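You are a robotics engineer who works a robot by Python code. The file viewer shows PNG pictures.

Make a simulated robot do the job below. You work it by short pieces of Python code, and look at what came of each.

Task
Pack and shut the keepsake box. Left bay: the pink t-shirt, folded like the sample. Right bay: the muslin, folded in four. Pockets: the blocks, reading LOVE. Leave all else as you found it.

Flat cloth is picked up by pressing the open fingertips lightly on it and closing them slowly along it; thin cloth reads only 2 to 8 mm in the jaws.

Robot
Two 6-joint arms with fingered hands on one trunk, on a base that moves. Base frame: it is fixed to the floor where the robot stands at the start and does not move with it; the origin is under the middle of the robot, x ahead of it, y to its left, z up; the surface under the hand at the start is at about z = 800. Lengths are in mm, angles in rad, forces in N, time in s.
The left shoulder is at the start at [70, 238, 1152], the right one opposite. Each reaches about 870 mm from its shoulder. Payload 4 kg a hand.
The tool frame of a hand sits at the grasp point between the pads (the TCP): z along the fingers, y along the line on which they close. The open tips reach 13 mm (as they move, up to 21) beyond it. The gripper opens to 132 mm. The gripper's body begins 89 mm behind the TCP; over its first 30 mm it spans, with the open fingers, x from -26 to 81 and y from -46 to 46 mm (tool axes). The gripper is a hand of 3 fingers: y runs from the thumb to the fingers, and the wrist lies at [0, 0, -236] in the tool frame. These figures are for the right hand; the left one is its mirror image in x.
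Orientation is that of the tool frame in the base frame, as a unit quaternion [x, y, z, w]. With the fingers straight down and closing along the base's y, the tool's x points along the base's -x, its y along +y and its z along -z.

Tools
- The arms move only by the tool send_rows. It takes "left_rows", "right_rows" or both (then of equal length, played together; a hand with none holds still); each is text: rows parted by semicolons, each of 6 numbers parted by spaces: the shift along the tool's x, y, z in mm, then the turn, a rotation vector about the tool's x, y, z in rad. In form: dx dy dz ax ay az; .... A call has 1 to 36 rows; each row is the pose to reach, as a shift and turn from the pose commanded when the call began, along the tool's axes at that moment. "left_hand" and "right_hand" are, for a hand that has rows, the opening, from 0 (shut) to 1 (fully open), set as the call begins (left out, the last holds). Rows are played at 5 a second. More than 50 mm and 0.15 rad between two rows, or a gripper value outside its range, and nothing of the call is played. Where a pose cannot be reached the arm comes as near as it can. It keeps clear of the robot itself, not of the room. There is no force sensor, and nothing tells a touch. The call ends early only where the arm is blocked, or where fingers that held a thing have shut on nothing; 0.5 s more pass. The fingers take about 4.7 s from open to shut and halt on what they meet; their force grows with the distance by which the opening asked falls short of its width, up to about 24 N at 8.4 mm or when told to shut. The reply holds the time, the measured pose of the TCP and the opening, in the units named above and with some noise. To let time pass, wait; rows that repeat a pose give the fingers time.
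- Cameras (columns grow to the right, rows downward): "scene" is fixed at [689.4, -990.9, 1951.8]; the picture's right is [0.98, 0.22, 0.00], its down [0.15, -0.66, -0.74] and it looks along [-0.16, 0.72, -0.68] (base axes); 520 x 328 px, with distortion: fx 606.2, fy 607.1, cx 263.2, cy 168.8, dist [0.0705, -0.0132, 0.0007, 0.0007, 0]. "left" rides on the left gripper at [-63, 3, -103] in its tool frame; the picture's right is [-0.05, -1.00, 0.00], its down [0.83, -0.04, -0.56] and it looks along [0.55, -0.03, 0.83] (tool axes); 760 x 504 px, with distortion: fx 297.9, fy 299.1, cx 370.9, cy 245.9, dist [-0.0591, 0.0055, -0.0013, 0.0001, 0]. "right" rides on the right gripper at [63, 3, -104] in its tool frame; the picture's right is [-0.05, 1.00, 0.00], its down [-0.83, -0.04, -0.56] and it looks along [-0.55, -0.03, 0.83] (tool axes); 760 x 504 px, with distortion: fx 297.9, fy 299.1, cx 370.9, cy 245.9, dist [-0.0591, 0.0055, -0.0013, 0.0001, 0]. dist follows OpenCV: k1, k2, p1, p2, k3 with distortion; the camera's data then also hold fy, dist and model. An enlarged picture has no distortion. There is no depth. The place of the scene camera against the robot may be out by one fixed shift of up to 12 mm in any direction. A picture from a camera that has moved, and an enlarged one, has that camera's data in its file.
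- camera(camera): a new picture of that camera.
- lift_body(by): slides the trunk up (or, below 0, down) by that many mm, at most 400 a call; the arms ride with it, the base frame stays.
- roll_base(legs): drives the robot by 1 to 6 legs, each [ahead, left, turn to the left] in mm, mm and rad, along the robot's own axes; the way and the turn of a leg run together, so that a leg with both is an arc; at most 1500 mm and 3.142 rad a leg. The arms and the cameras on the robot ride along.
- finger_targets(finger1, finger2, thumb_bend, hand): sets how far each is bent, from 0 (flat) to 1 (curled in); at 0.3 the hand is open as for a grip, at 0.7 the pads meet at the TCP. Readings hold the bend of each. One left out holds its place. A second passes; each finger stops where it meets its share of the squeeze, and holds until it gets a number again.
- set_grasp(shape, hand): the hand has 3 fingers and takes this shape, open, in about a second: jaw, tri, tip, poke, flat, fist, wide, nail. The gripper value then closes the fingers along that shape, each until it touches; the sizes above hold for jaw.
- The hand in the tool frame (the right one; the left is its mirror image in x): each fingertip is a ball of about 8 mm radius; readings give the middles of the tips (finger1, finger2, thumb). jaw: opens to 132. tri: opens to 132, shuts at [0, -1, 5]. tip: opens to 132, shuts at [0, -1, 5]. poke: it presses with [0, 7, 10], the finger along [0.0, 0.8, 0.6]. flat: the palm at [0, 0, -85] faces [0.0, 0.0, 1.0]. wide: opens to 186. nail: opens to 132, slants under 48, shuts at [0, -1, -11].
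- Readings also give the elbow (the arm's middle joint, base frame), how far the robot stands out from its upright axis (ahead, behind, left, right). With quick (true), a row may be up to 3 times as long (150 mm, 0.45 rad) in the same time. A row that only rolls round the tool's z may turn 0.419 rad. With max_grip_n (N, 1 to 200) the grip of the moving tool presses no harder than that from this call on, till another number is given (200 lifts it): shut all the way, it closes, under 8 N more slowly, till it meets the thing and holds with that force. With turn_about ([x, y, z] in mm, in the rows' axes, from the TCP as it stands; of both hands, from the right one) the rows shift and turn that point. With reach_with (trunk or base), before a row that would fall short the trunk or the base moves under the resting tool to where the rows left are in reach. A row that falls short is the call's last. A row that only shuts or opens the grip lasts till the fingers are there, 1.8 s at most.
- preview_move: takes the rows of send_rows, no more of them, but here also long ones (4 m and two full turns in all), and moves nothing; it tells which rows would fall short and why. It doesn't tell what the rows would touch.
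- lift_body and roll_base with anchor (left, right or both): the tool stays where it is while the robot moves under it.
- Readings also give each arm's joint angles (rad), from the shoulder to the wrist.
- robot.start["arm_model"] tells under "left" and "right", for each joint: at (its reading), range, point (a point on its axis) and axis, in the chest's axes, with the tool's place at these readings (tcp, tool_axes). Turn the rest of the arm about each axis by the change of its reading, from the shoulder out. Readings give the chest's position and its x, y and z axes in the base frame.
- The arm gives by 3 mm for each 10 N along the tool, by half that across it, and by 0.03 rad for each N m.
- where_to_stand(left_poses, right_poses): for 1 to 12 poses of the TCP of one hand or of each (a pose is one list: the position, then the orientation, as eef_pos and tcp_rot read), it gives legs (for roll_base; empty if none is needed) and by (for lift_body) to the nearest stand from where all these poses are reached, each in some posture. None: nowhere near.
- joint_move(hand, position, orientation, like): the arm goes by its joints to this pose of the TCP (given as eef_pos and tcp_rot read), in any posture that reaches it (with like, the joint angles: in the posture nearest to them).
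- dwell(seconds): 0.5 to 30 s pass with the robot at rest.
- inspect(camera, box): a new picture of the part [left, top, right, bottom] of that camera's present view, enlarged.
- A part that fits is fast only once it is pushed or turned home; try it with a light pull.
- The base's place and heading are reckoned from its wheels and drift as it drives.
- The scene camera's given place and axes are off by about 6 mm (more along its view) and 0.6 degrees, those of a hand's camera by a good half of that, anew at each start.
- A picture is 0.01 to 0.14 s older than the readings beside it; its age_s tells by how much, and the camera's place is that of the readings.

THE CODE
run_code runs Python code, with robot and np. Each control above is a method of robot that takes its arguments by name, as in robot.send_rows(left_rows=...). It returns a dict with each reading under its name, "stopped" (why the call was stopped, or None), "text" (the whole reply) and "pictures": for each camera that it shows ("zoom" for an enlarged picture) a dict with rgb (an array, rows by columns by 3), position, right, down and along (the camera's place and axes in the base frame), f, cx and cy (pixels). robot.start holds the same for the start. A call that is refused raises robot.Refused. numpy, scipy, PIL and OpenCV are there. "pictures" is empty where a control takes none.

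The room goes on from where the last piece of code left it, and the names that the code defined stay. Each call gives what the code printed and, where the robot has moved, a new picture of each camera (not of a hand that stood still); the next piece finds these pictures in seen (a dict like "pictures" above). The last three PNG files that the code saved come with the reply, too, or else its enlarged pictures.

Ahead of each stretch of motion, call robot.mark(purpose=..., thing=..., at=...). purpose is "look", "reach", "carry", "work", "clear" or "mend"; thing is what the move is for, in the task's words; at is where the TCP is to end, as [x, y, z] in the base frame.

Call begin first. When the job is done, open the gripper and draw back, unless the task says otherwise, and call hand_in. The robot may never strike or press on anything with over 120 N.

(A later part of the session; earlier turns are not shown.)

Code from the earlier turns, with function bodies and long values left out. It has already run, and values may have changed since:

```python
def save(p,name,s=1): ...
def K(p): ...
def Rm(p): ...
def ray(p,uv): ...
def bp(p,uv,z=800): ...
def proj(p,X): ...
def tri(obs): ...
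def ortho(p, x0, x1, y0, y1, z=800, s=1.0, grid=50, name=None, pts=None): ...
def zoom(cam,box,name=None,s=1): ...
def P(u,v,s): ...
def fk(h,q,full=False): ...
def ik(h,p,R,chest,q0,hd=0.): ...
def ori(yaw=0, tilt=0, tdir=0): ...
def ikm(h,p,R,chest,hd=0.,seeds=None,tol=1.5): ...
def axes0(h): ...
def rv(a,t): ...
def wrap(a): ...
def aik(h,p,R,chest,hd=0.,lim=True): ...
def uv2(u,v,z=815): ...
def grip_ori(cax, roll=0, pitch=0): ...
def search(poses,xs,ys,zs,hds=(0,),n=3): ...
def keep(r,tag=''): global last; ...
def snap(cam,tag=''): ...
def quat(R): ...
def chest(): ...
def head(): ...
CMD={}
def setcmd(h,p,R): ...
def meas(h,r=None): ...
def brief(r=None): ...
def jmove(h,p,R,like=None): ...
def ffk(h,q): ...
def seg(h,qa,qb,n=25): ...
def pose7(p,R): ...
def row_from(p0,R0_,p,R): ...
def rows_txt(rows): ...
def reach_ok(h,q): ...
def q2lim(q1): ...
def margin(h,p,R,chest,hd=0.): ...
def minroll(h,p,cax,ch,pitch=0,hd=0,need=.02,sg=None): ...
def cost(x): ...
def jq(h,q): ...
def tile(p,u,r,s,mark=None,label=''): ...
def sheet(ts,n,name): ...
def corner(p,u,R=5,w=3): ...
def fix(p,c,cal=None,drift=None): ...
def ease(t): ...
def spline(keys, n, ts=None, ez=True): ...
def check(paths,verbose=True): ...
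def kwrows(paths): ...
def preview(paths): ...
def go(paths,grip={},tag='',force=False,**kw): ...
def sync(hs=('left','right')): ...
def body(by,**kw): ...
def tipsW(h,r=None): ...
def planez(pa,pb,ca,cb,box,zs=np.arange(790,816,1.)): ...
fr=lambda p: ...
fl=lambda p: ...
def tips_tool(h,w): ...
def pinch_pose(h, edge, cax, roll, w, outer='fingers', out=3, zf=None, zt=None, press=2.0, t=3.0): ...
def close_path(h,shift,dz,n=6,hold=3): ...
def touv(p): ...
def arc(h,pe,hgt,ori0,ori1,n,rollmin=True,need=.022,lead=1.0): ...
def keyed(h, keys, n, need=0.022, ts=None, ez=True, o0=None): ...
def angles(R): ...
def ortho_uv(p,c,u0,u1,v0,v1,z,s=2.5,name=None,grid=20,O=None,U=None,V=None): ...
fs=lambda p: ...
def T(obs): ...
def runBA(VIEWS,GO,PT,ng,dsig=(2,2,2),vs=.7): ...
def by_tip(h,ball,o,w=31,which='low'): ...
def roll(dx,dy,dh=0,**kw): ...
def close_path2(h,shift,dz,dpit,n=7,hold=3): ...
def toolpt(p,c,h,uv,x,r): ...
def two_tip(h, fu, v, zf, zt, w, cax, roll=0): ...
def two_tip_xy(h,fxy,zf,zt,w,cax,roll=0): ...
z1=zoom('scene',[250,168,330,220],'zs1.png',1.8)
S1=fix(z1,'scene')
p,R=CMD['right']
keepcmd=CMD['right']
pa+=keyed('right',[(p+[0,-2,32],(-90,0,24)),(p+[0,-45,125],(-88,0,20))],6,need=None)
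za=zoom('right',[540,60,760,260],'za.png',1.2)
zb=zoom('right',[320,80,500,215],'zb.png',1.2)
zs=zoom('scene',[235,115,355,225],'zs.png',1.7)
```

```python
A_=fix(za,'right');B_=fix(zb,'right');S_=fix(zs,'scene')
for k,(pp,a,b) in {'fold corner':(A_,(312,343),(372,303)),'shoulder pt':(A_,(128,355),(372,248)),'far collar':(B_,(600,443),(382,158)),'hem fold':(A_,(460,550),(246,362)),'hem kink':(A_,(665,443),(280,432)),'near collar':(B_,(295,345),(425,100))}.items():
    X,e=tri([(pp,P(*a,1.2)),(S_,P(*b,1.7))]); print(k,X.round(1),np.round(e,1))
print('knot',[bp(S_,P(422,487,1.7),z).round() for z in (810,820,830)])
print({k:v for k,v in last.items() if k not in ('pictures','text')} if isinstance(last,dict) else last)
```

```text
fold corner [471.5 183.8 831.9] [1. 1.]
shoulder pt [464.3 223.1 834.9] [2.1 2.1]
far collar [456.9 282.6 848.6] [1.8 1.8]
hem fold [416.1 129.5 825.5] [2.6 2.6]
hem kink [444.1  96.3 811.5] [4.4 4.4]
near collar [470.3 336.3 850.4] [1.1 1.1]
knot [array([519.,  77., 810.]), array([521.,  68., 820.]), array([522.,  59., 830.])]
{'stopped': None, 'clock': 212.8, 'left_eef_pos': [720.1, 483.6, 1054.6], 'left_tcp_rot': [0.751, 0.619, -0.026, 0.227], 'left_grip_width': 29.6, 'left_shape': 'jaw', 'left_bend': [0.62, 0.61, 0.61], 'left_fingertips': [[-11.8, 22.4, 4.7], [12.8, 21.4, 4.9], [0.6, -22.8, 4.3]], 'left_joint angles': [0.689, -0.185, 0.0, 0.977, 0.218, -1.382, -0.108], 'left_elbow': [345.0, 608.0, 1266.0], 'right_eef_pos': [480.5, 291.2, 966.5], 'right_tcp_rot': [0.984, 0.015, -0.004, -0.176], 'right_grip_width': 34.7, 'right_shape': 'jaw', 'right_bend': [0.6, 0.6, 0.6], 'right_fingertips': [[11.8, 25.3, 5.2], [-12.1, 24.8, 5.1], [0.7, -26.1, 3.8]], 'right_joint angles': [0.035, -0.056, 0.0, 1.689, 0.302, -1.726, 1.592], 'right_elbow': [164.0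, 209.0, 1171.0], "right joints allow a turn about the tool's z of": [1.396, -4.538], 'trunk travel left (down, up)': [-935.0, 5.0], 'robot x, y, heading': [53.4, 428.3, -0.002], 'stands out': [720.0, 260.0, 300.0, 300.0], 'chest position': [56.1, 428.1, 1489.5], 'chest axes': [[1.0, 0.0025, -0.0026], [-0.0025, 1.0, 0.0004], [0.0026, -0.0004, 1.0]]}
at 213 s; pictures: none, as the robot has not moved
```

```python
for by in (90,110,130):
  for rl in (10,15,20):
    p_,o_=two_tip_xy('left',(505,222),843,823,38,7,-rl)
    print(by,rl,o_,p_.round(),margin('left',p_,grip_ori(*o_),(56,by,1489),0)[0])
robot.mark(purpose='mend',thing='pink t-shirt',at=[480,225,900])
roll(0,-328)
pr=seen.get('right') if False else snap('right'); save(pr,'r.png',1.3)
```

```text
90 10 (7, -10, np.float64(-21.900000000002734)) [478. 220. 837.] -0.044
90 15 (7, -15, np.float64(-21.80000000000274)) [478. 220. 837.] 0.011
90 20 (7, -20, np.float64(-21.80000000000274)) [478. 220. 837.] 0.065
110 10 (7, -10, np.float64(-21.900000000002734)) [478. 220. 837.] -0.093
110 15 (7, -15, np.float64(-21.80000000000274)) [478. 220. 837.] -0.039
110 20 (7, -20, np.float64(-21.80000000000274)) [478. 220. 837.] 0.014
130 10 (7, -10, np.float64(-21.900000000002734)) [478. 220. 837.] -0.14
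130 15 (7, -15, np.float64(-21.80000000000274)) [478. 220. 837.] -0.088
130 20 (7, -20, np.float64(-21.80000000000274)) [478. 220. 837.] -0.035
t 215.5 stopped None base [52.4, 99.4, 0.001] chest [56.5, 99.6, 1489.5]
  left [ 720.3  155.6 1054.6] w 29.6 err [0. 0. 0.] [0. 0. 0.] q [0.688, -0.185, 0.0, 0.977, 0.218, -1.382, -0.108] tips [[-11.8, 22.4, 4.7], [12.8, 21.4, 4.9], [0.6, -22.8, 4.3]]
  right [480.1 -36.3 966.2] w 34.7 err [0. 0. 0.] [0. 0. 0.] q [0.035, -0.061, 0.0, 1.691, 0.291, -1.73, 1.59] tips [[11.8, 25.3, 5.2], [-12.1, 24.8, 5.1], [0.7, -26.1, 3.8]]
at 216 s; pictures: scene, right, left, r.png
```

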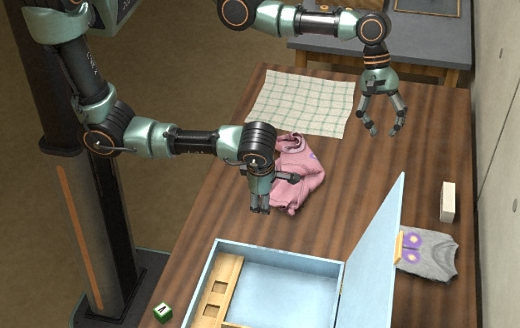

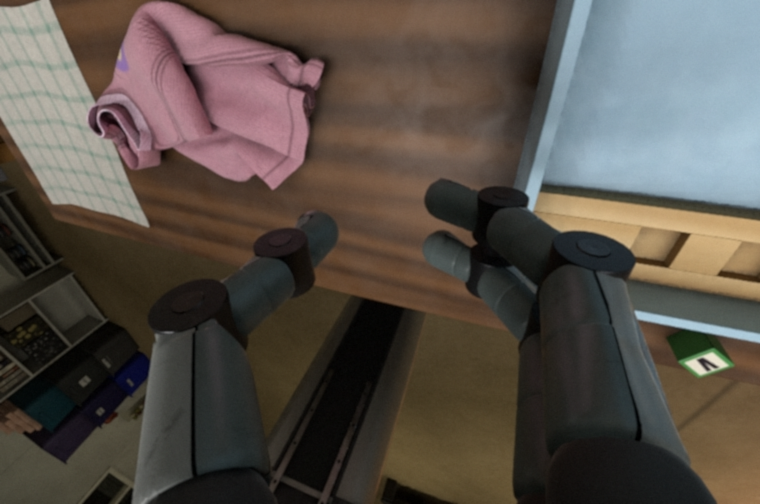

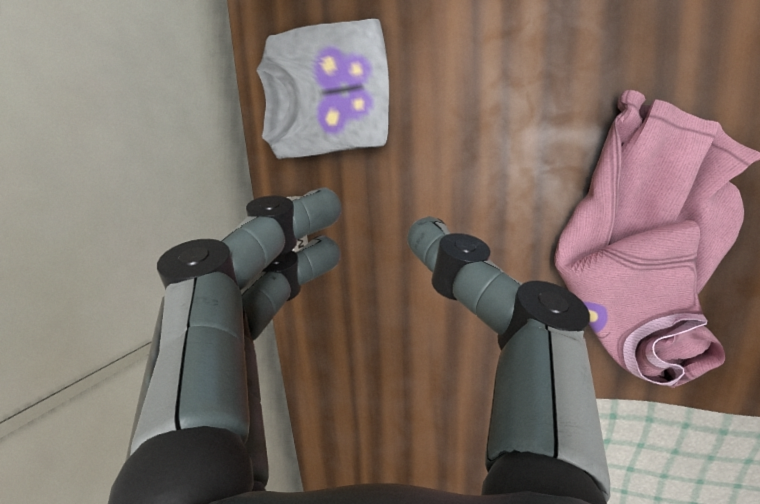

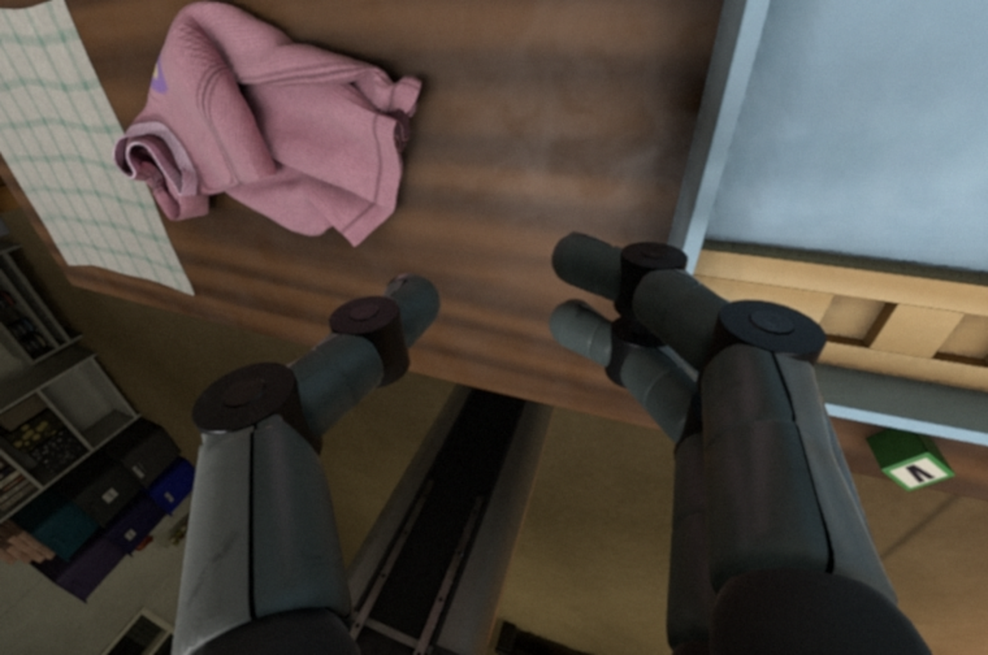

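```python
zl1=zoom('left',[570,75,730,185],'zl1.png',1.2)
zl2=zoom('left',[570,190,760,400],'zl2.png',1.3)
zr1=zoom('right',[140,10,350,200],'zr1.png',1.4)
```

```text
at 216 s; pictures: zl1.png, zl2.png, zr1.png
```

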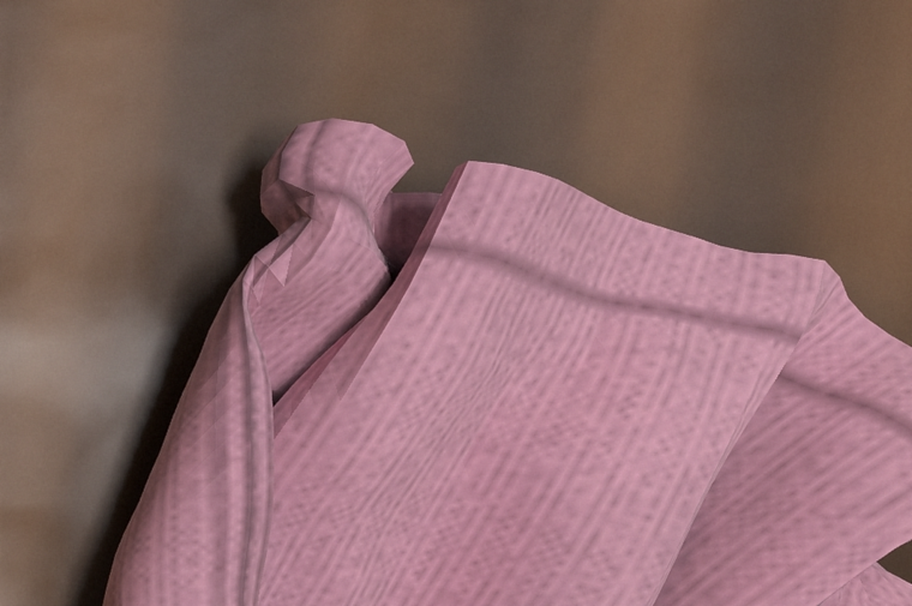

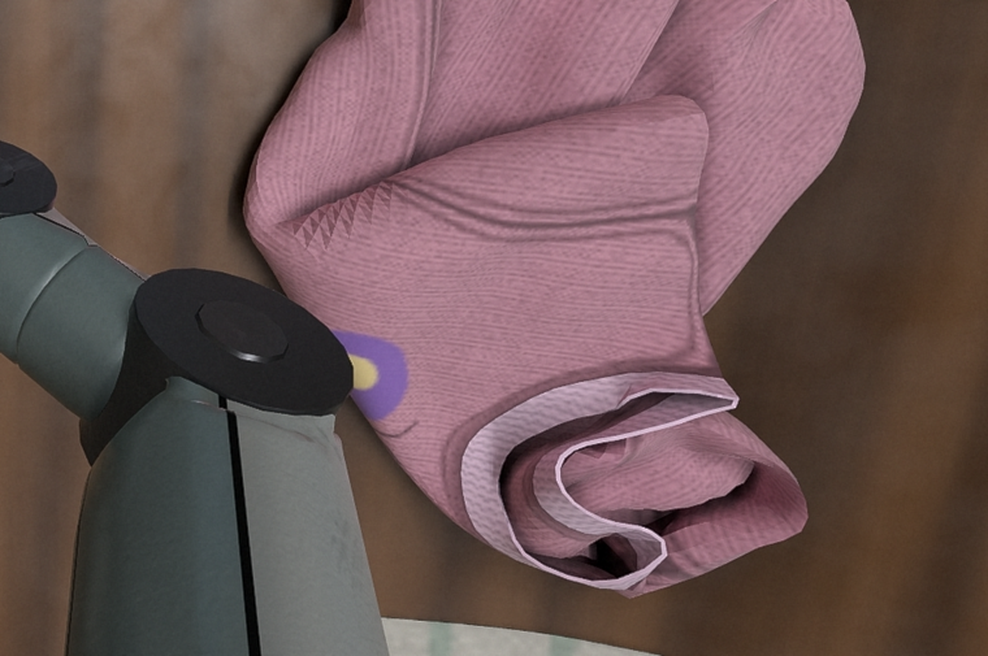

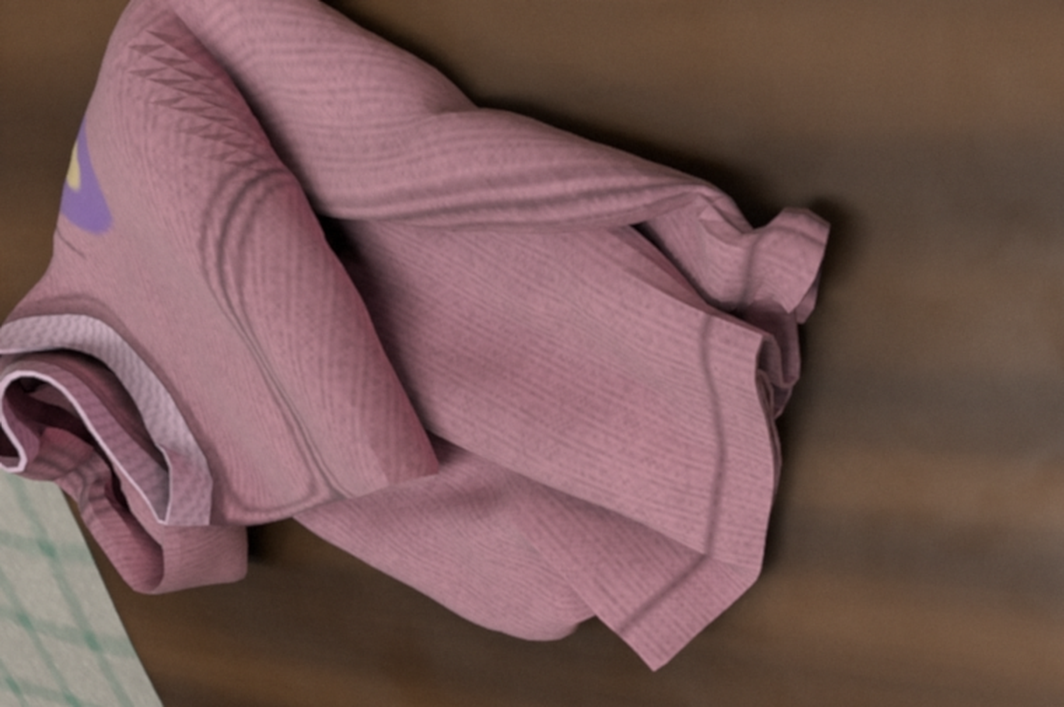

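```python
L1=fix(zl1,'left');L2=fix(zl2,'left');R1=fix(zr1,'right')
def t2(a,b,La=L2,sa=1.3): 
    X,e=tri([(La,P(*a,sa)),(R1,P(*b,1.4))]); return X.round(1),np.round(e,1)
print('shoulder',t2((700,212),(338,497)))
print('corner',t2((700,105),(437,468)))
print('collar',t2((738,403),(165,525)))
print('armhole',t2((510,225),(235,310)))
print('knot tip',t2((413,163),(795,310),L1,1.2))
print('pleat',t2((468,162),(760,335),L1,1.2))
print('pleat stitch',t2((430,247),(708,318),L1,1.2))
print('ridge',t2((246,277),(700,188),L1,1.2))
pS,oS=two_tip_xy('left',(504,226),844,823,38,7,-19)
print(pS,oS,margin('left',pS,grip_ori(*oS),chest(),head())[0])
pa=keyed('left',[((590,200,985),(0,-19,-20)),(pS+[-6,8,48],oS)],9)
go({'left':pa},{'left':38},tag='over far shoulder')
```

```text
shoulder (array([463.8, 228. , 833.3]), array([0.4, 0.4]))
corner (array([470.1, 192.2, 829.6]), array([3.4, 3.4]))
collar (array([455.9, 286.9, 848.6]), array([1., 1.]))
armhole (array([515.1, 231.1, 839.3]), array([1.1, 1.1]))
knot tip (array([512.9,  74.4, 814.9]), array([0.7, 0.7]))
pleat (array([509.5,  77.6, 826.4]), array([0., 0.]))
pleat stitch (array([513.1,  91.6, 825.7]), array([0.3, 0.3]))
ridge (array([538.9,  92.2, 819.6]), array([0.2, 0.2]))
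[477.15 224.31 837.68] (7, -19, np.float64(-22.900000000002677)) 0.037
left extra roll [1. 2. 3. 4. 3. 2. 2. 1. 0.]
left n 9 min margin 0.029 at 3 step 45.8 0.048
t 218.5 stopped None base [52.4, 99.5, 0.001] chest [54.9, 101.9, 1489.5]
  left [471.9 233.1 885. ] w 39.0 err [ 0.75  0.79 -0.68] [ 1. -1. -3.] q [-0.262, -0.131, 0.0, 1.66, 0.218, -0.991, -0.094] tips [[-12.2, 26.9, 4.3], [12.2, 27.2, 4.7], [-0.1, -28.9, 4.0]]
  right [480.2 -34.5 966.4] w 34.7 err [0.1 1.8 0.2] [ 0. -2. -0.] q [0.038, -0.061, 0.0, 1.684, 0.291, -1.728, 1.59] tips [[11.8, 25.3, 5.2], [-12.1, 24.8, 5.1], [0.7, -26.1, 3.8]]
at 219 s; pictures: scene, left
```

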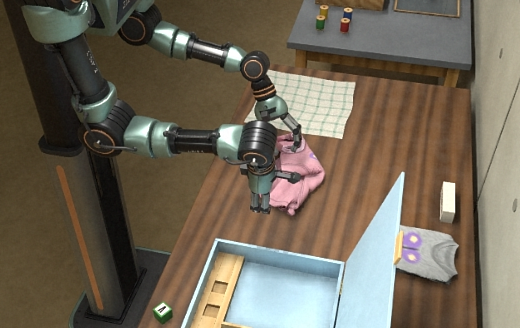

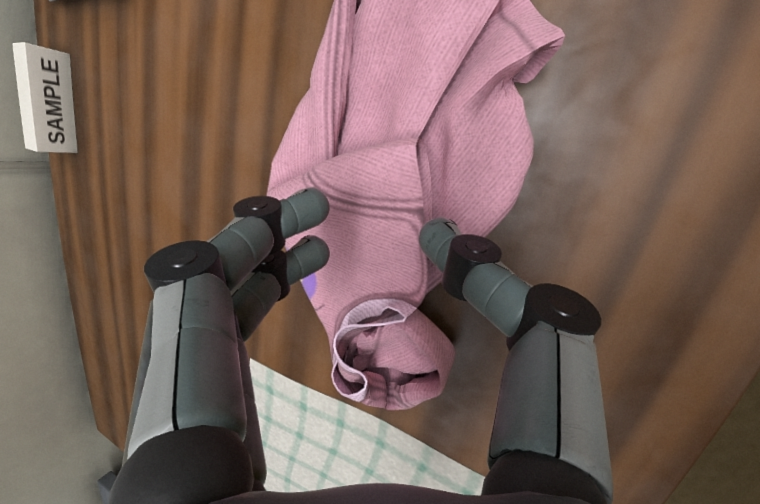

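```python
zl3=zoom('left',[330,100,550,330],'zl3.png',1.4)
L3=fix(zl3,'left')
print(zl3['rgb'].shape)
```

```text
(505, 760, 3)
at 219 s; pictures: zl3.png
```

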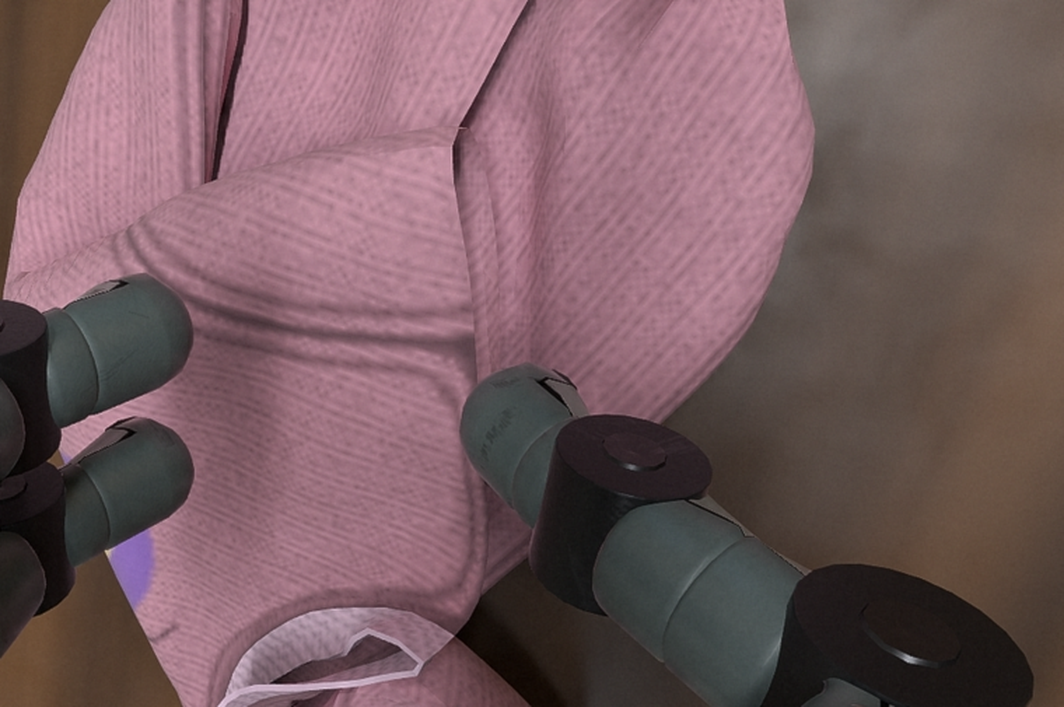

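```python
pS,oS=two_tip_xy('left',(501,241),846,826,38,7,-19)
pa=keyed('left',[(pS,oS)],3)
go({'left':pa},{'left':38},tag='on far shoulder')
print(tipsW('left').round(1))
go({'left':close_path2('left',5,1,0,n=7,hold=2)},{'left':0},tag='pinch far shoulder')
print(tipsW('left').round(1))
zoom('left',[250,130,520,340],'zl3.png',1.3);
```

```text
left n 3 min margin 0.041 at 0 step 20.0 0.008
t 219.6 stopped None base [52.4, 99.5, 0.001] chest [55.0, 102.1, 1489.5]
  left [474.8 240.5 839.7] w 39.0 err [ 0.77  1.2  -0.5 ] [-2.  2. -0.] q [-0.194, -0.089, 0.0, 1.461, 0.278, -0.885, -0.113] tips [[-12.2, 26.9, 4.3], [12.2, 27.2, 4.7], [-0.1, -28.9, 4.0]]
  right [480.2 -34.3 966.5] w 34.7 err [0.1 2.  0.3] [ 0. -2. -0.] q [0.038, -0.061, 0.0, 1.684, 0.291, -1.728, 1.59] tips [[11.8, 25.3, 5.2], [-12.1, 24.8, 5.1], [0.7, -26.1, 3.8]]
[[501.2 230.7 849.6]
 [501.8 253.9 841.9]
 [449.7 236.  825.5]]
left n 9 min margin 0.069 at 0 step 0.7 0.0
t 223.9 stopped None base [52.4, 99.5, 0.001] chest [54.9, 102.0, 1489.5]
  left [479.3 240.8 840.6] w 0.0 err [ 0.31  0.89 -0.6 ] [1. 2. 1.] q [-0.182, -0.087, 0.0, 1.454, 0.276, -0.888, -0.11] tips [[-11.9, 4.8, 5.7], [12.2, 5.6, 6.5], [-0.1, -5.0, 4.9]]
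  right [480.1 -34.5 966.4] w 34.7 err [0.  1.8 0.2] [ 0. -2. -0.] q [0.038, -0.061, 0.0, 1.684, 0.291, -1.728, 1.59] tips [[11.8, 25.3, 5.2], [-12.1, 24.8, 5.1], [0.7, -26.1, 3.8]]
[[485.9 228.4 841. ]
 [487.  251.3 833.3]
 [476.6 238.8 834.5]]
at 224 s; pictures: scene, left, zl3.png
```

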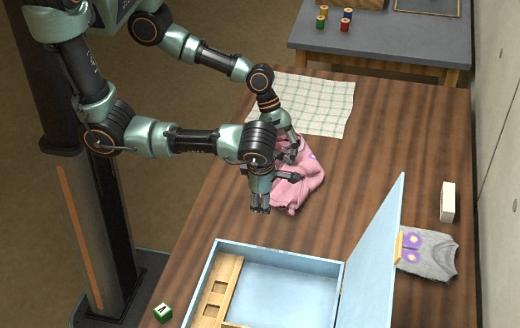

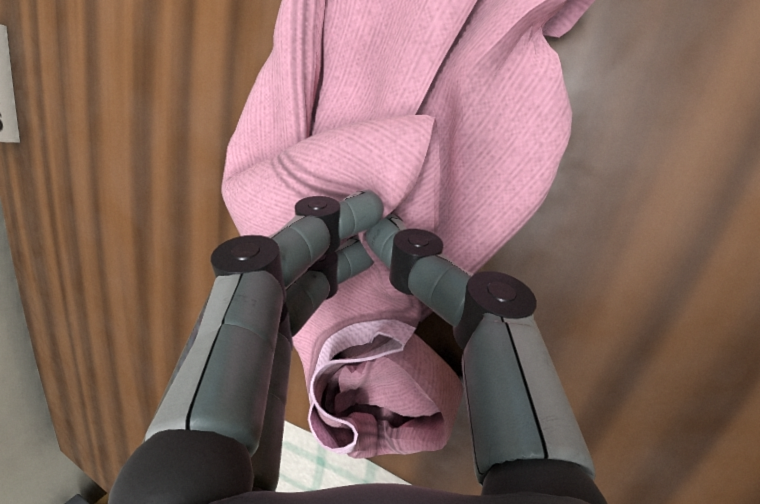

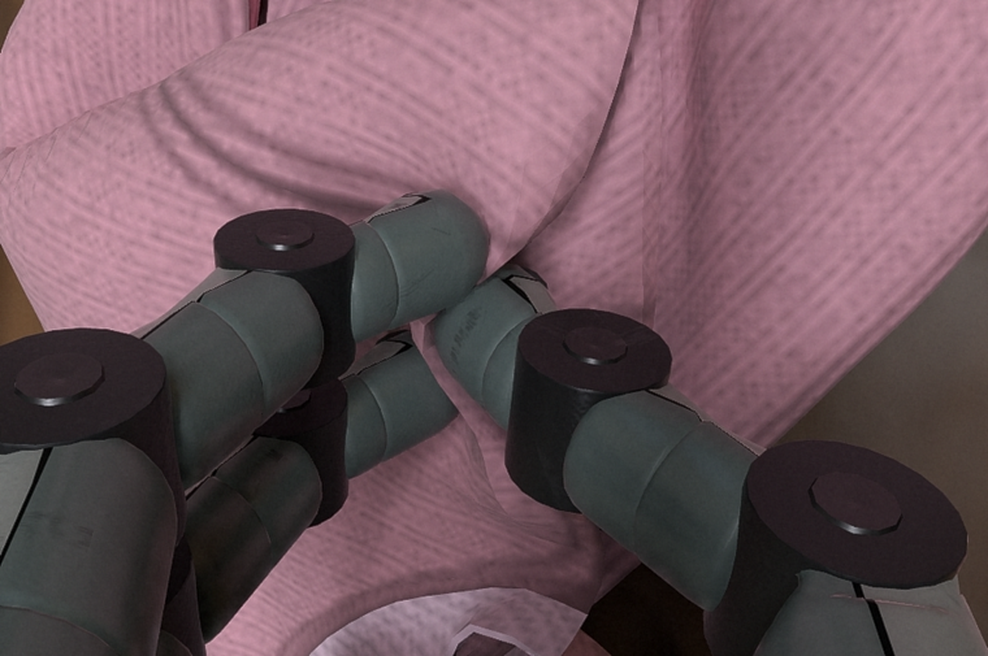

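```python
pa=keyed('left',[((490,243,885),(7,-20,-20)),((560,245,925),(3,-22,-8))],7)
go({'left':pa},tag='lift far shoulder')
```

```text
left n 7 min margin 0.074 at 0 step 22.1 0.062
t 225.8 stopped None base [52.4, 99.5, 0.001] chest [56.3, 102.3, 1489.5]
  left [560.9 246.9 924.2] w 0.0 err [ 0.9  1.9 -0.8] [-5. -4. -2.] q [0.176, -0.016, 0.0, 1.37, 0.372, -1.395, -0.016] tips [[-11.9, 4.8, 5.7], [12.2, 5.6, 6.5], [-0.1, -5.0, 4.9]]
  right [480.4 -34.3 966.4] w 34.7 err [0.3 2.  0.2] [ 0. -2. -0.] q [0.035, -0.061, 0.0, 1.689, 0.291, -1.73, 1.59] tips [[11.8, 25.3, 5.2], [-12.1, 24.8, 5.1], [0.7, -26.1, 3.8]]
at 226 s; pictures: scene, left
```

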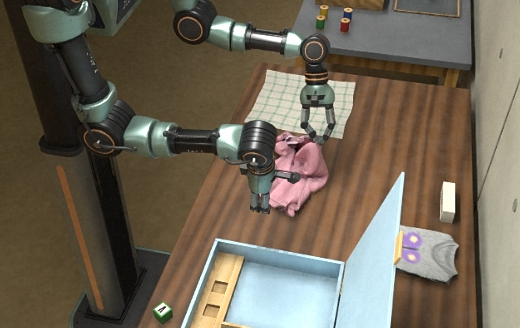

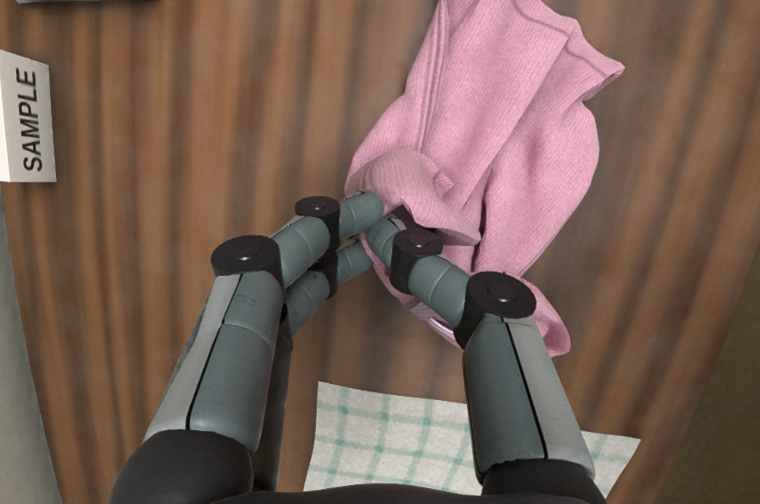

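```python
robot.mark(purpose='mend',thing='pink t-shirt',at=[530,75,830])
roll(0,112)
zoom('right',[250,0,480,200],'zr1.png',1.3);
zoom('scene',[235,100,365,225],'zs.png',1.7);
```

```text
t 228.6 stopped None base [51.6, 212.6, 0.001] chest [55.8, 215.3, 1489.5]
  left [560.7 359.6 924.5] w 0.0 err [0. 0. 0.] [0. 0. 0.] q [0.178, -0.016, 0.0, 1.368, 0.37, -1.396, -0.016] tips [[-11.9, 4.8, 5.7], [12.2, 5.6, 6.5], [-0.1, -5.0, 4.9]]
  right [480.2  78.6 966.6] w 34.7 err [0. 0. 0.] [0. 0. 0.] q [0.037, -0.061, 0.0, 1.688, 0.291, -1.73, 1.59] tips [[11.8, 25.3, 5.2], [-12.1, 24.8, 5.1], [0.7, -26.1, 3.8]]
at 229 s; pictures: scene, right, left, zr1.png, zs.png
```

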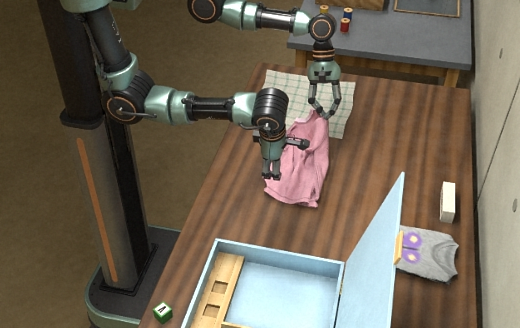

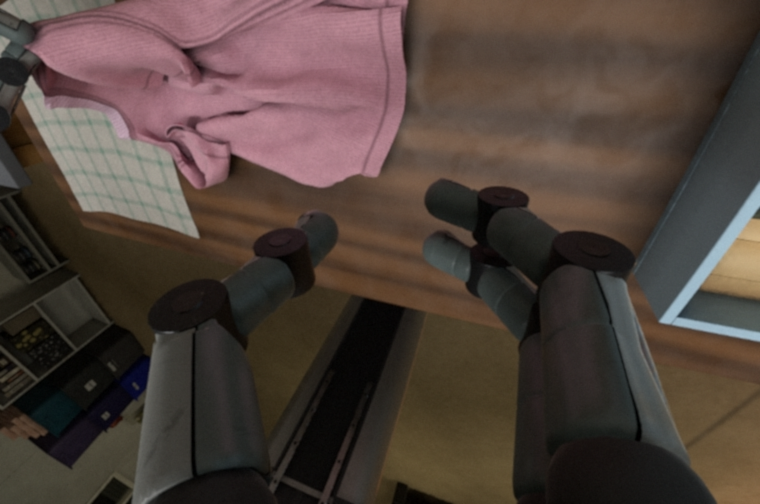

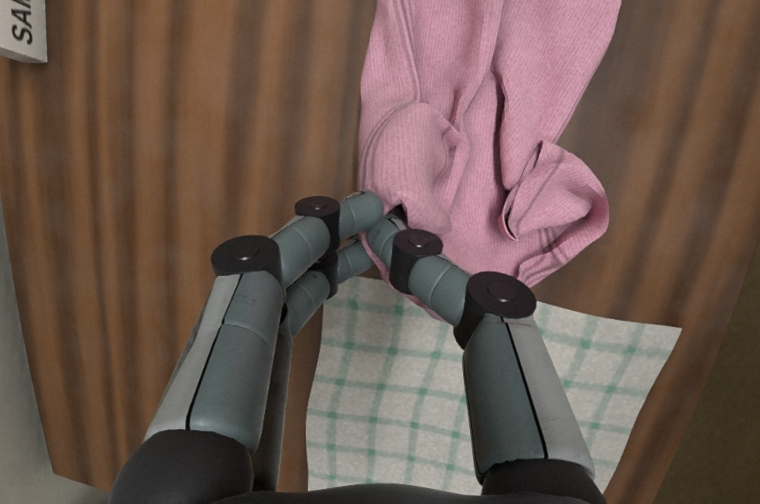

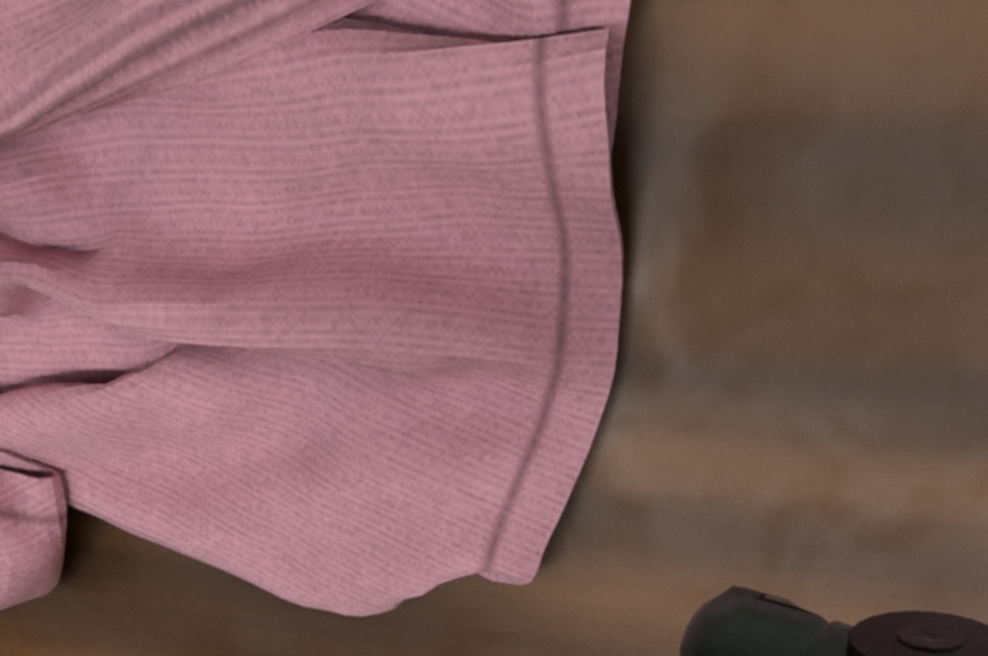

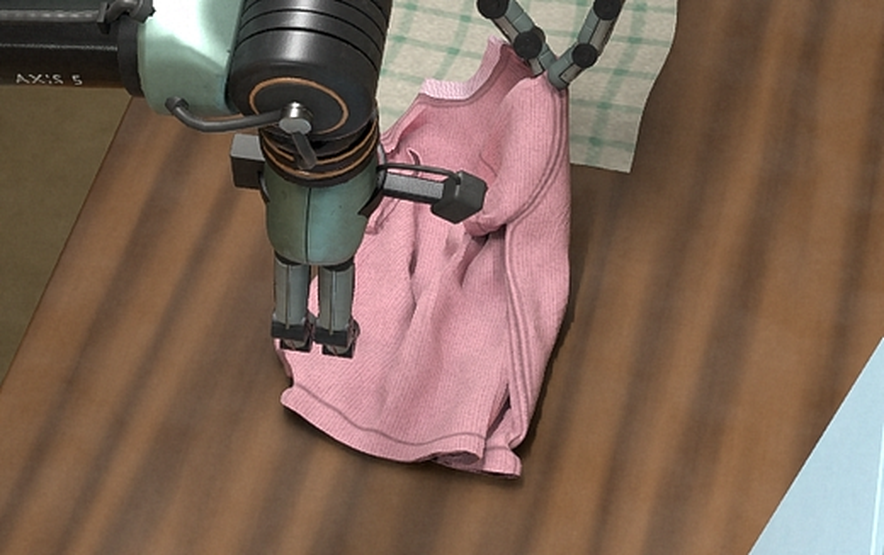

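```python
zs=zoom('scene',[290,170,340,215],'zs.png',1.7); S_=fix(zs,'scene')
zq=zoom('scene',[235,100,365,225]); Q_=fix(zq,'scene')
c=bp(Q_,P(518,462,1.7),812); print(c)
pa=keyed('right',[((520,80,945),(-45,10,5)),((c[0]-6,c[1]-5,885),(0,17,0))],12)
go({'right':pa},{'right':28},tag='over far hem corner')
zr1=zoom('right',[280,110,500,300],'zr1.png',1.3)
```

```text
[581.12 117.74 812.  ]
right extra roll [2. 3. 5. 7. 5. 4. 3. 2. 1. 1. 0. 0.]
right n 12 min margin 0.025 at 3 step 15.9 0.179
Traceback (most recent call last):
  File "code117", line 5, in <module>
    go({'right':pa},{'right':28},tag='over far hem corner')
    ~~^^^^^^^^^^^^^^^^^^^^^^^^^^^^^^^^^^^^^^^^^^^^^^^^^^^^^
  File "code30", line 33, in go
    assert check(paths),'step too long'
           ~~~~~^^^^^^^
AssertionError: step too long
at 229 s; pictures: zs.png
```

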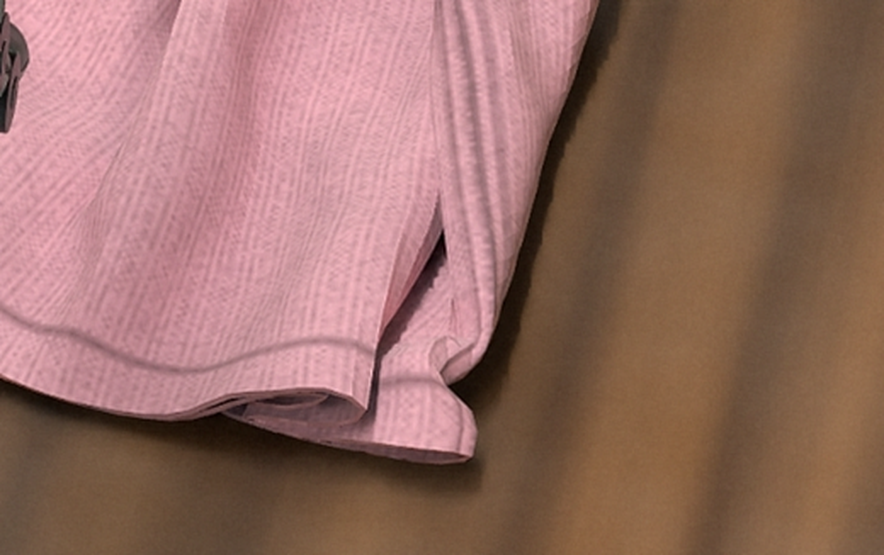

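```python
pa=keyed('right',[((520,80,945),(-45,10,5)),((c[0]-6,c[1]-5,880),(0,17,0))],15)
go({'right':pa},{'right':28},tag='over far hem corner')
zr1=zoom('right',[280,110,500,300],'zr1.png',1.3)
zs=zoom('scene',[290,170,340,215],'zs.png',1.7); S_=fix(zs,'scene')
```

```text
right extra roll [1. 2. 4. 5. 7. 6. 5. 3. 2. 1. 1. 0. 0. 0. 0.]
right n 15 min margin 0.025 at 3 step 13.2 0.145
t 232.4 stopped None base [51.7, 212.3, 0.001] chest [56.6, 214.0, 1489.5]
  left [560.9 358.3 924.5] w 0.0 err [ 0.2 -1.3  0. ] [ 0. -0. -1.] q [0.176, -0.017, 0.0, 1.372, 0.37, -1.398, -0.014] tips [[-11.9, 4.8, 5.7], [12.2, 5.6, 6.5], [-0.1, -5.0, 4.9]]
  right [575.  111.2 879.8] w 26.5 err [-0.12 -1.54 -0.2 ] [-2. -3. -2.] q [0.389, -0.122, 0.0, 0.953, 0.187, -1.328, 0.005] tips [[12.2, 22.2, 5.9], [-11.6, 21.7, 5.3], [0.0, -22.6, 4.1]]
at 232 s; pictures: scene, right, zr1.png, zs.png
```

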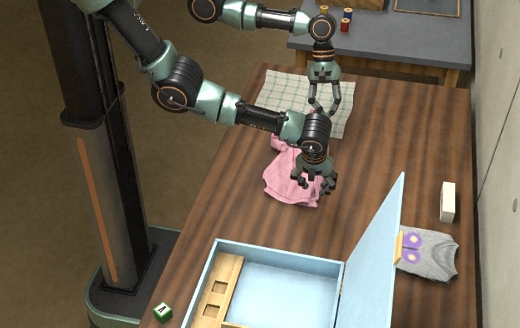

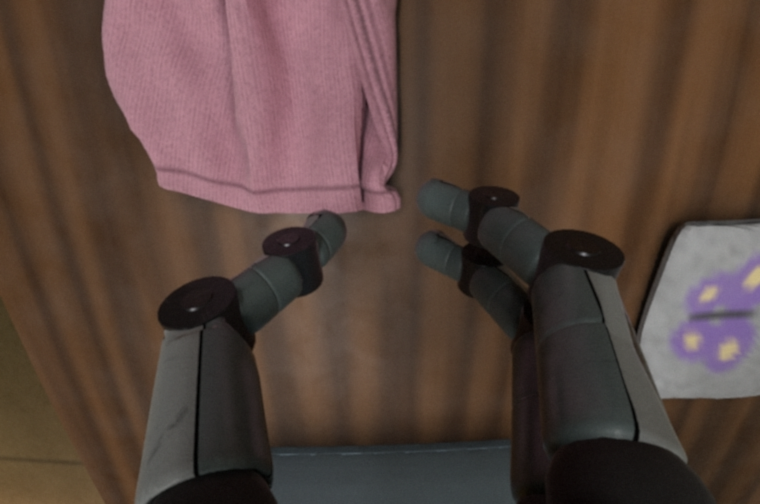

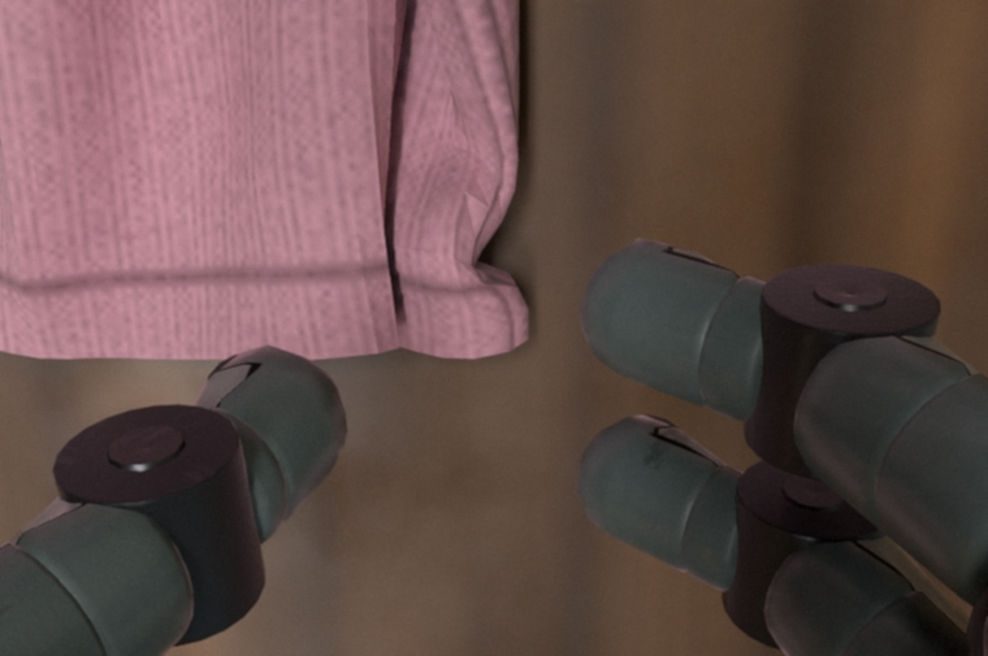

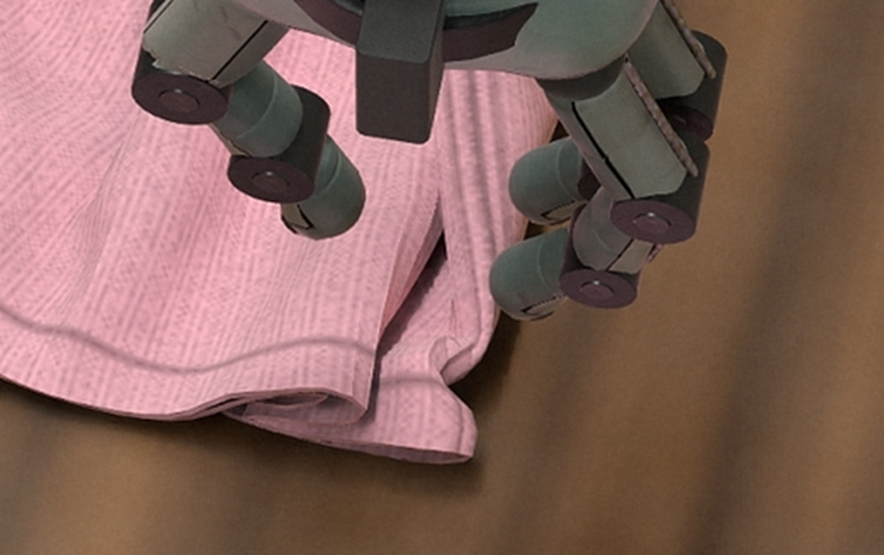

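```python
R1=fix(zr1,'right')
for k,(a,b) in {'corner':((526,340),(472,455)),'crinkle':((473,264),(440,375)),'pleat':((398,345),(367,405)),'pleat st':((388,268),(376,348)),'seam bulge':((516,160),(492,330))}.items():
    X,e=tri([(R1,P(*a,1.3)),(S_,P(*b,1.7))]); print(k,X.round(1),np.round(e,1))
```

```text
corner [585.5 109.  810.2] [1.7 1.7]
crinkle [575.9 124.  817.1] [1.9 1.9]
pleat [562.2 110.8 817.8] [1.7 1.7]
pleat st [561.6 124.7 821.2] [1.7 1.7]
seam bulge [584.2 140.9 816.4] [1.5 1.5]
at 232 s; pictures: none, as the robot has not moved
```

```python
o=(0,17,2)
k1=by_tip('right',(579,128,829),o,20,'thumb'); k2=by_tip('right',(568,129,812.5),o,20,'thumb')
print(k2,[ (k2[0]+tips_tool('right',20)@grip_ori(*o).T).round(1)], margin('right',k2[0],grip_ori(*o),chest(),head())[0])
pa=keyed('right',[k1,k2],6,need=.005)
go({'right':pa},{'right':20},tag='on far hem corner')
print(tipsW('right').round(1))
zoom('right',[280,130,500,320],'zr1.png',1.3);
```

```text
(array([587.62, 127.8 , 815.74]), (0, 17, 2)) [array([[605.8, 140.7, 813.9],
       [605.5, 117.8, 806.9],
       [568. , 129. , 812.5]])] -1
right n 6 min margin -1 at 2 step 15.3 0.012
right hand would fall short: row 4, 5, 6 (row 4: the arm is stretched; short by 14.0 mm and 0.0 rad; the last pose is in reach with the trunk moved by -100.0 mm; with reach_with the robot looks for a place from which the rows are in reach)
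right fingertips at the last pose, as now bent (base frame): [[609.0, 140.0, 813.0], [609.0, 117.0, 807.0], [564.0, 128.0, 813.0]]
Traceback (most recent call last):
  File "code120", line 5, in <module>
    go({'right':pa},{'right':20},tag='on far hem corner')
    ~~^^^^^^^^^^^^^^^^^^^^^^^^^^^^^^^^^^^^^^^^^^^^^^^^^^^
  File "code30", line 34, in go
    if not preview(paths) and not force: raise RuntimeError('falls short')
                                         ^^^^^^^^^^^^^^^^^^^^^^^^^^^^^^^^^
RuntimeError: falls short
at 232 s; pictures: scene
```

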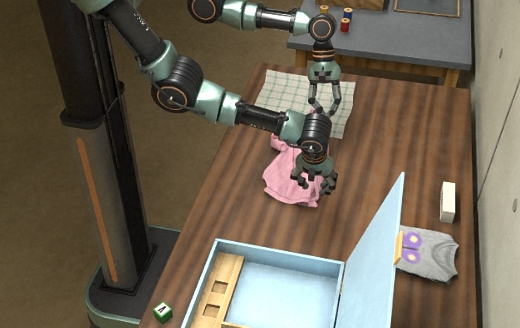

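```python
for z in (1190,1120,1050,950,830):
    row=[]
    for xr in (250,300,350,400,450,500,550,600,650):
        ok=[pit for pit in range(-70,31,10) if margin('right',np.array([xr,-160,z],float),grip_ori(0,18,pit),(0,0,1489),0)[0]>.02]
        row.append(f"{xr}:{(min(ok),max(ok)) if ok else None}")
    print(z,' '.join(row))
for bx in (90,100,110,120):
  for by in (214,230):
    print(bx,by,margin('right',k2[0],grip_ori(*o),(bx+4,by+2,1489.5),0)[0],margin('left',*CMD['left'],(bx+4,by+2,1489.5),0)[0])
```

```text
1190 250:None 300:None 350:None 400:None 450:(-70, -30) 500:(-70, -30) 550:(-70, -20) 600:(-70, -20) 650:(-70, 10)
1120 250:None 300:(-70, -60) 350:(-70, -60) 400:(-70, -20) 450:(-70, -20) 500:(-70, -10) 550:(-70, -10) 600:(-70, 20) 650:(-70, 0)
1050 250:(-70, 0) 300:(-70, 0) 350:(-70, -10) 400:(-70, 0) 450:(-70, 0) 500:(-70, 0) 550:(-70, 20) 600:(-70, 10) 650:(-70, 0)
950 250:(-70, 20) 300:(-70, 20) 350:(-70, 20) 400:(-70, 20) 450:(-70, 30) 500:(-70, 20) 550:(-70, 10) 600:(-70, 0) 650:(-70, -10)
830 250:(-70, 30) 300:(-70, 30) 350:(-70, 30) 400:(-70, 20) 450:(-70, 10) 500:(-70, 0) 550:(-60, -10) 600:(-50, -30) 650:None
90 214 0.058 0.144
90 230 0.067 0.101
100 214 0.067 0.143
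100 230 0.091 0.099
110 214 0.051 0.142
110 230 0.076 0.096
120 214 0.037 0.142
120 230 0.063 0.094
at 232 s; pictures: none, as the robot has not moved
```

```python
o=(0,17,4)
k1=by_tip('right',(579,128,830),o,20,'thumb'); k2=by_tip('right',(568,129,813.5),o,20,'thumb')
print((k2[0]+tips_tool('right',20)@grip_ori(*o).T).round(1), margin('right',k2[0],grip_ori(*o),chest()-[0,0,35],head())[0])
body(-35,anchor='left')
pa=keyed('right',[k1,k2],5,need=.005)
go({'right':pa},{'right':20},tag='on far hem corner')
print(tipsW('right').round(1))
zoom('right',[280,130,500,320],'zr1.png',1.3);
```

```text
[[605.8 140.7 813.6]
 [605.3 117.8 806.6]
 [568.  129.  813.5]] -0.013
t 233.7 stopped None base [51.7, 212.3, 0.001] chest [56.2, 213.9, 1455.5]
  left [560.9 358.2 924.4] w 0.0 err [0. 0. 0.] [0. 0. 0.] q [0.171, -0.019, 0.0, 1.487, 0.363, -1.499, 0.024] tips [[-11.9, 4.8, 5.7], [12.2, 5.6, 6.5], [-0.1, -5.0, 4.9]]
  right [574.9 111.2 845.4] w 26.5 err [0. 0. 0.] [0. 0. 0.] q [0.389, -0.122, 0.0, 0.949, 0.188, -1.326, 0.005] tips [[12.2, 22.2, 5.9], [-11.6, 21.7, 5.3], [0.0, -22.6, 4.1]]
right n 5 min margin -0.036 at 4 step 12.6 0.032
t 235.1 stopped None base [51.7, 212.3, 0.001] chest [55.3, 214.4, 1454.6]
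  left [560.2 358.4 924.4] w 0.0 err [-0.7  0.2  0. ] [0. 0. 0.] q [0.169, -0.019, 0.0, 1.489, 0.363, -1.501, 0.026] tips [[-11.9, 4.8, 5.7], [12.2, 5.6, 6.5], [-0.1, -5.0, 4.9]]
  right [592.8 129.  818.3] w 21.8 err [5.07 1.2  2.25] [ 0. -8. -2.] q [0.71, -0.129, 0.0, 0.311, 0.232, -1.068, -0.016] tips [[12.4, 17.7, 5.4], [-12.3, 17.0, 4.0], [0.0, -19.5, 4.0]]
[[610.4 142.4 815.7]
 [609.3 118.4 809.8]
 [573.1 130.2 815.7]]
at 235 s; pictures: scene, right, zr1.png
```

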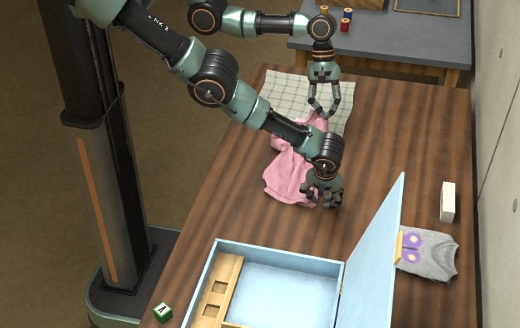

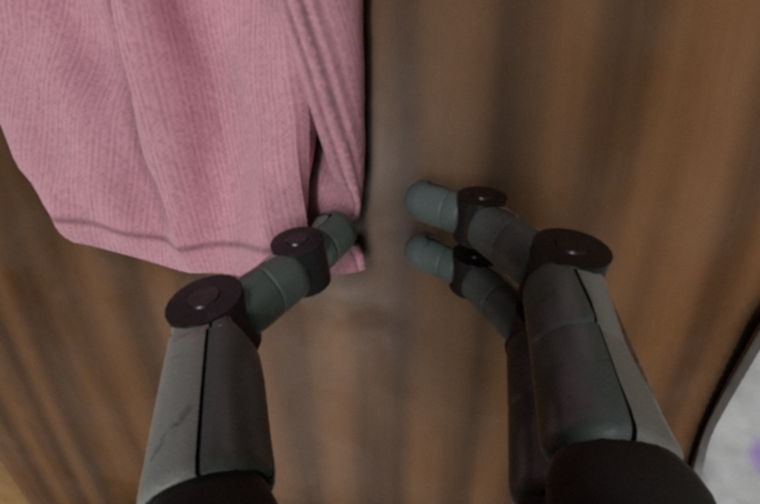

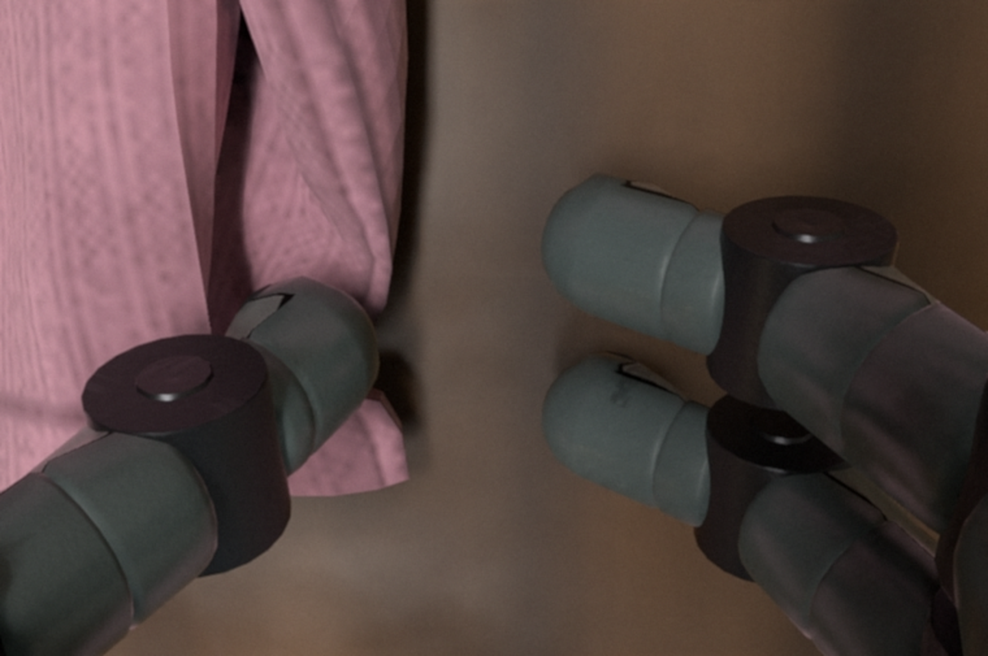

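```python
o=(0,16,1)
k1=by_tip('right',(571,134,818),o,21,'thumb'); k2=by_tip('right',(565.5,139,813),o,21,'thumb')
print((k2[0]+tips_tool('right',21)@grip_ori(*o).T).round(1))
pa=keyed('right',[k1,k2],4,need=None)
go({'right':pa},tag='on far hem corner')
print(tipsW('right').round(1))
zoom('right',[280,130,500,320],'zr1.png',1.3);
```

```text
[[604.2 150.8 814.9]
 [604.1 127.7 808.2]
 [565.5 139.  813. ]]
right n 4 min margin 0.025 at 0 step 5.8 0.027
t 236.3 stopped None base [51.7, 212.3, 0.001] chest [55.9, 214.1, 1454.5]
  left [560.4 358.4 924.6] w 0.0 err [-0.5  0.2  0.2] [0. 0. 0.] q [0.169, -0.019, 0.0, 1.492, 0.363, -1.503, 0.026] tips [[-11.9, 4.8, 5.7], [12.2, 5.6, 6.5], [-0.1, -5.0, 4.9]]
  right [588.4 137.9 818.4] w 21.4 err [2.83 0.03 1.81] [ 2. -0. -2.] q [0.564, -0.157, 0.0, 0.576, 0.162, -1.138, 0.023] tips [[12.4, 17.7, 5.4], [-12.2, 19.1, 4.7], [0.0, -19.5, 4.0]]
[[606.1 151.3 816.3]
 [607.3 127.4 810.2]
 [568.8 139.  814.9]]
at 236 s; pictures: scene, right, zr1.png
```

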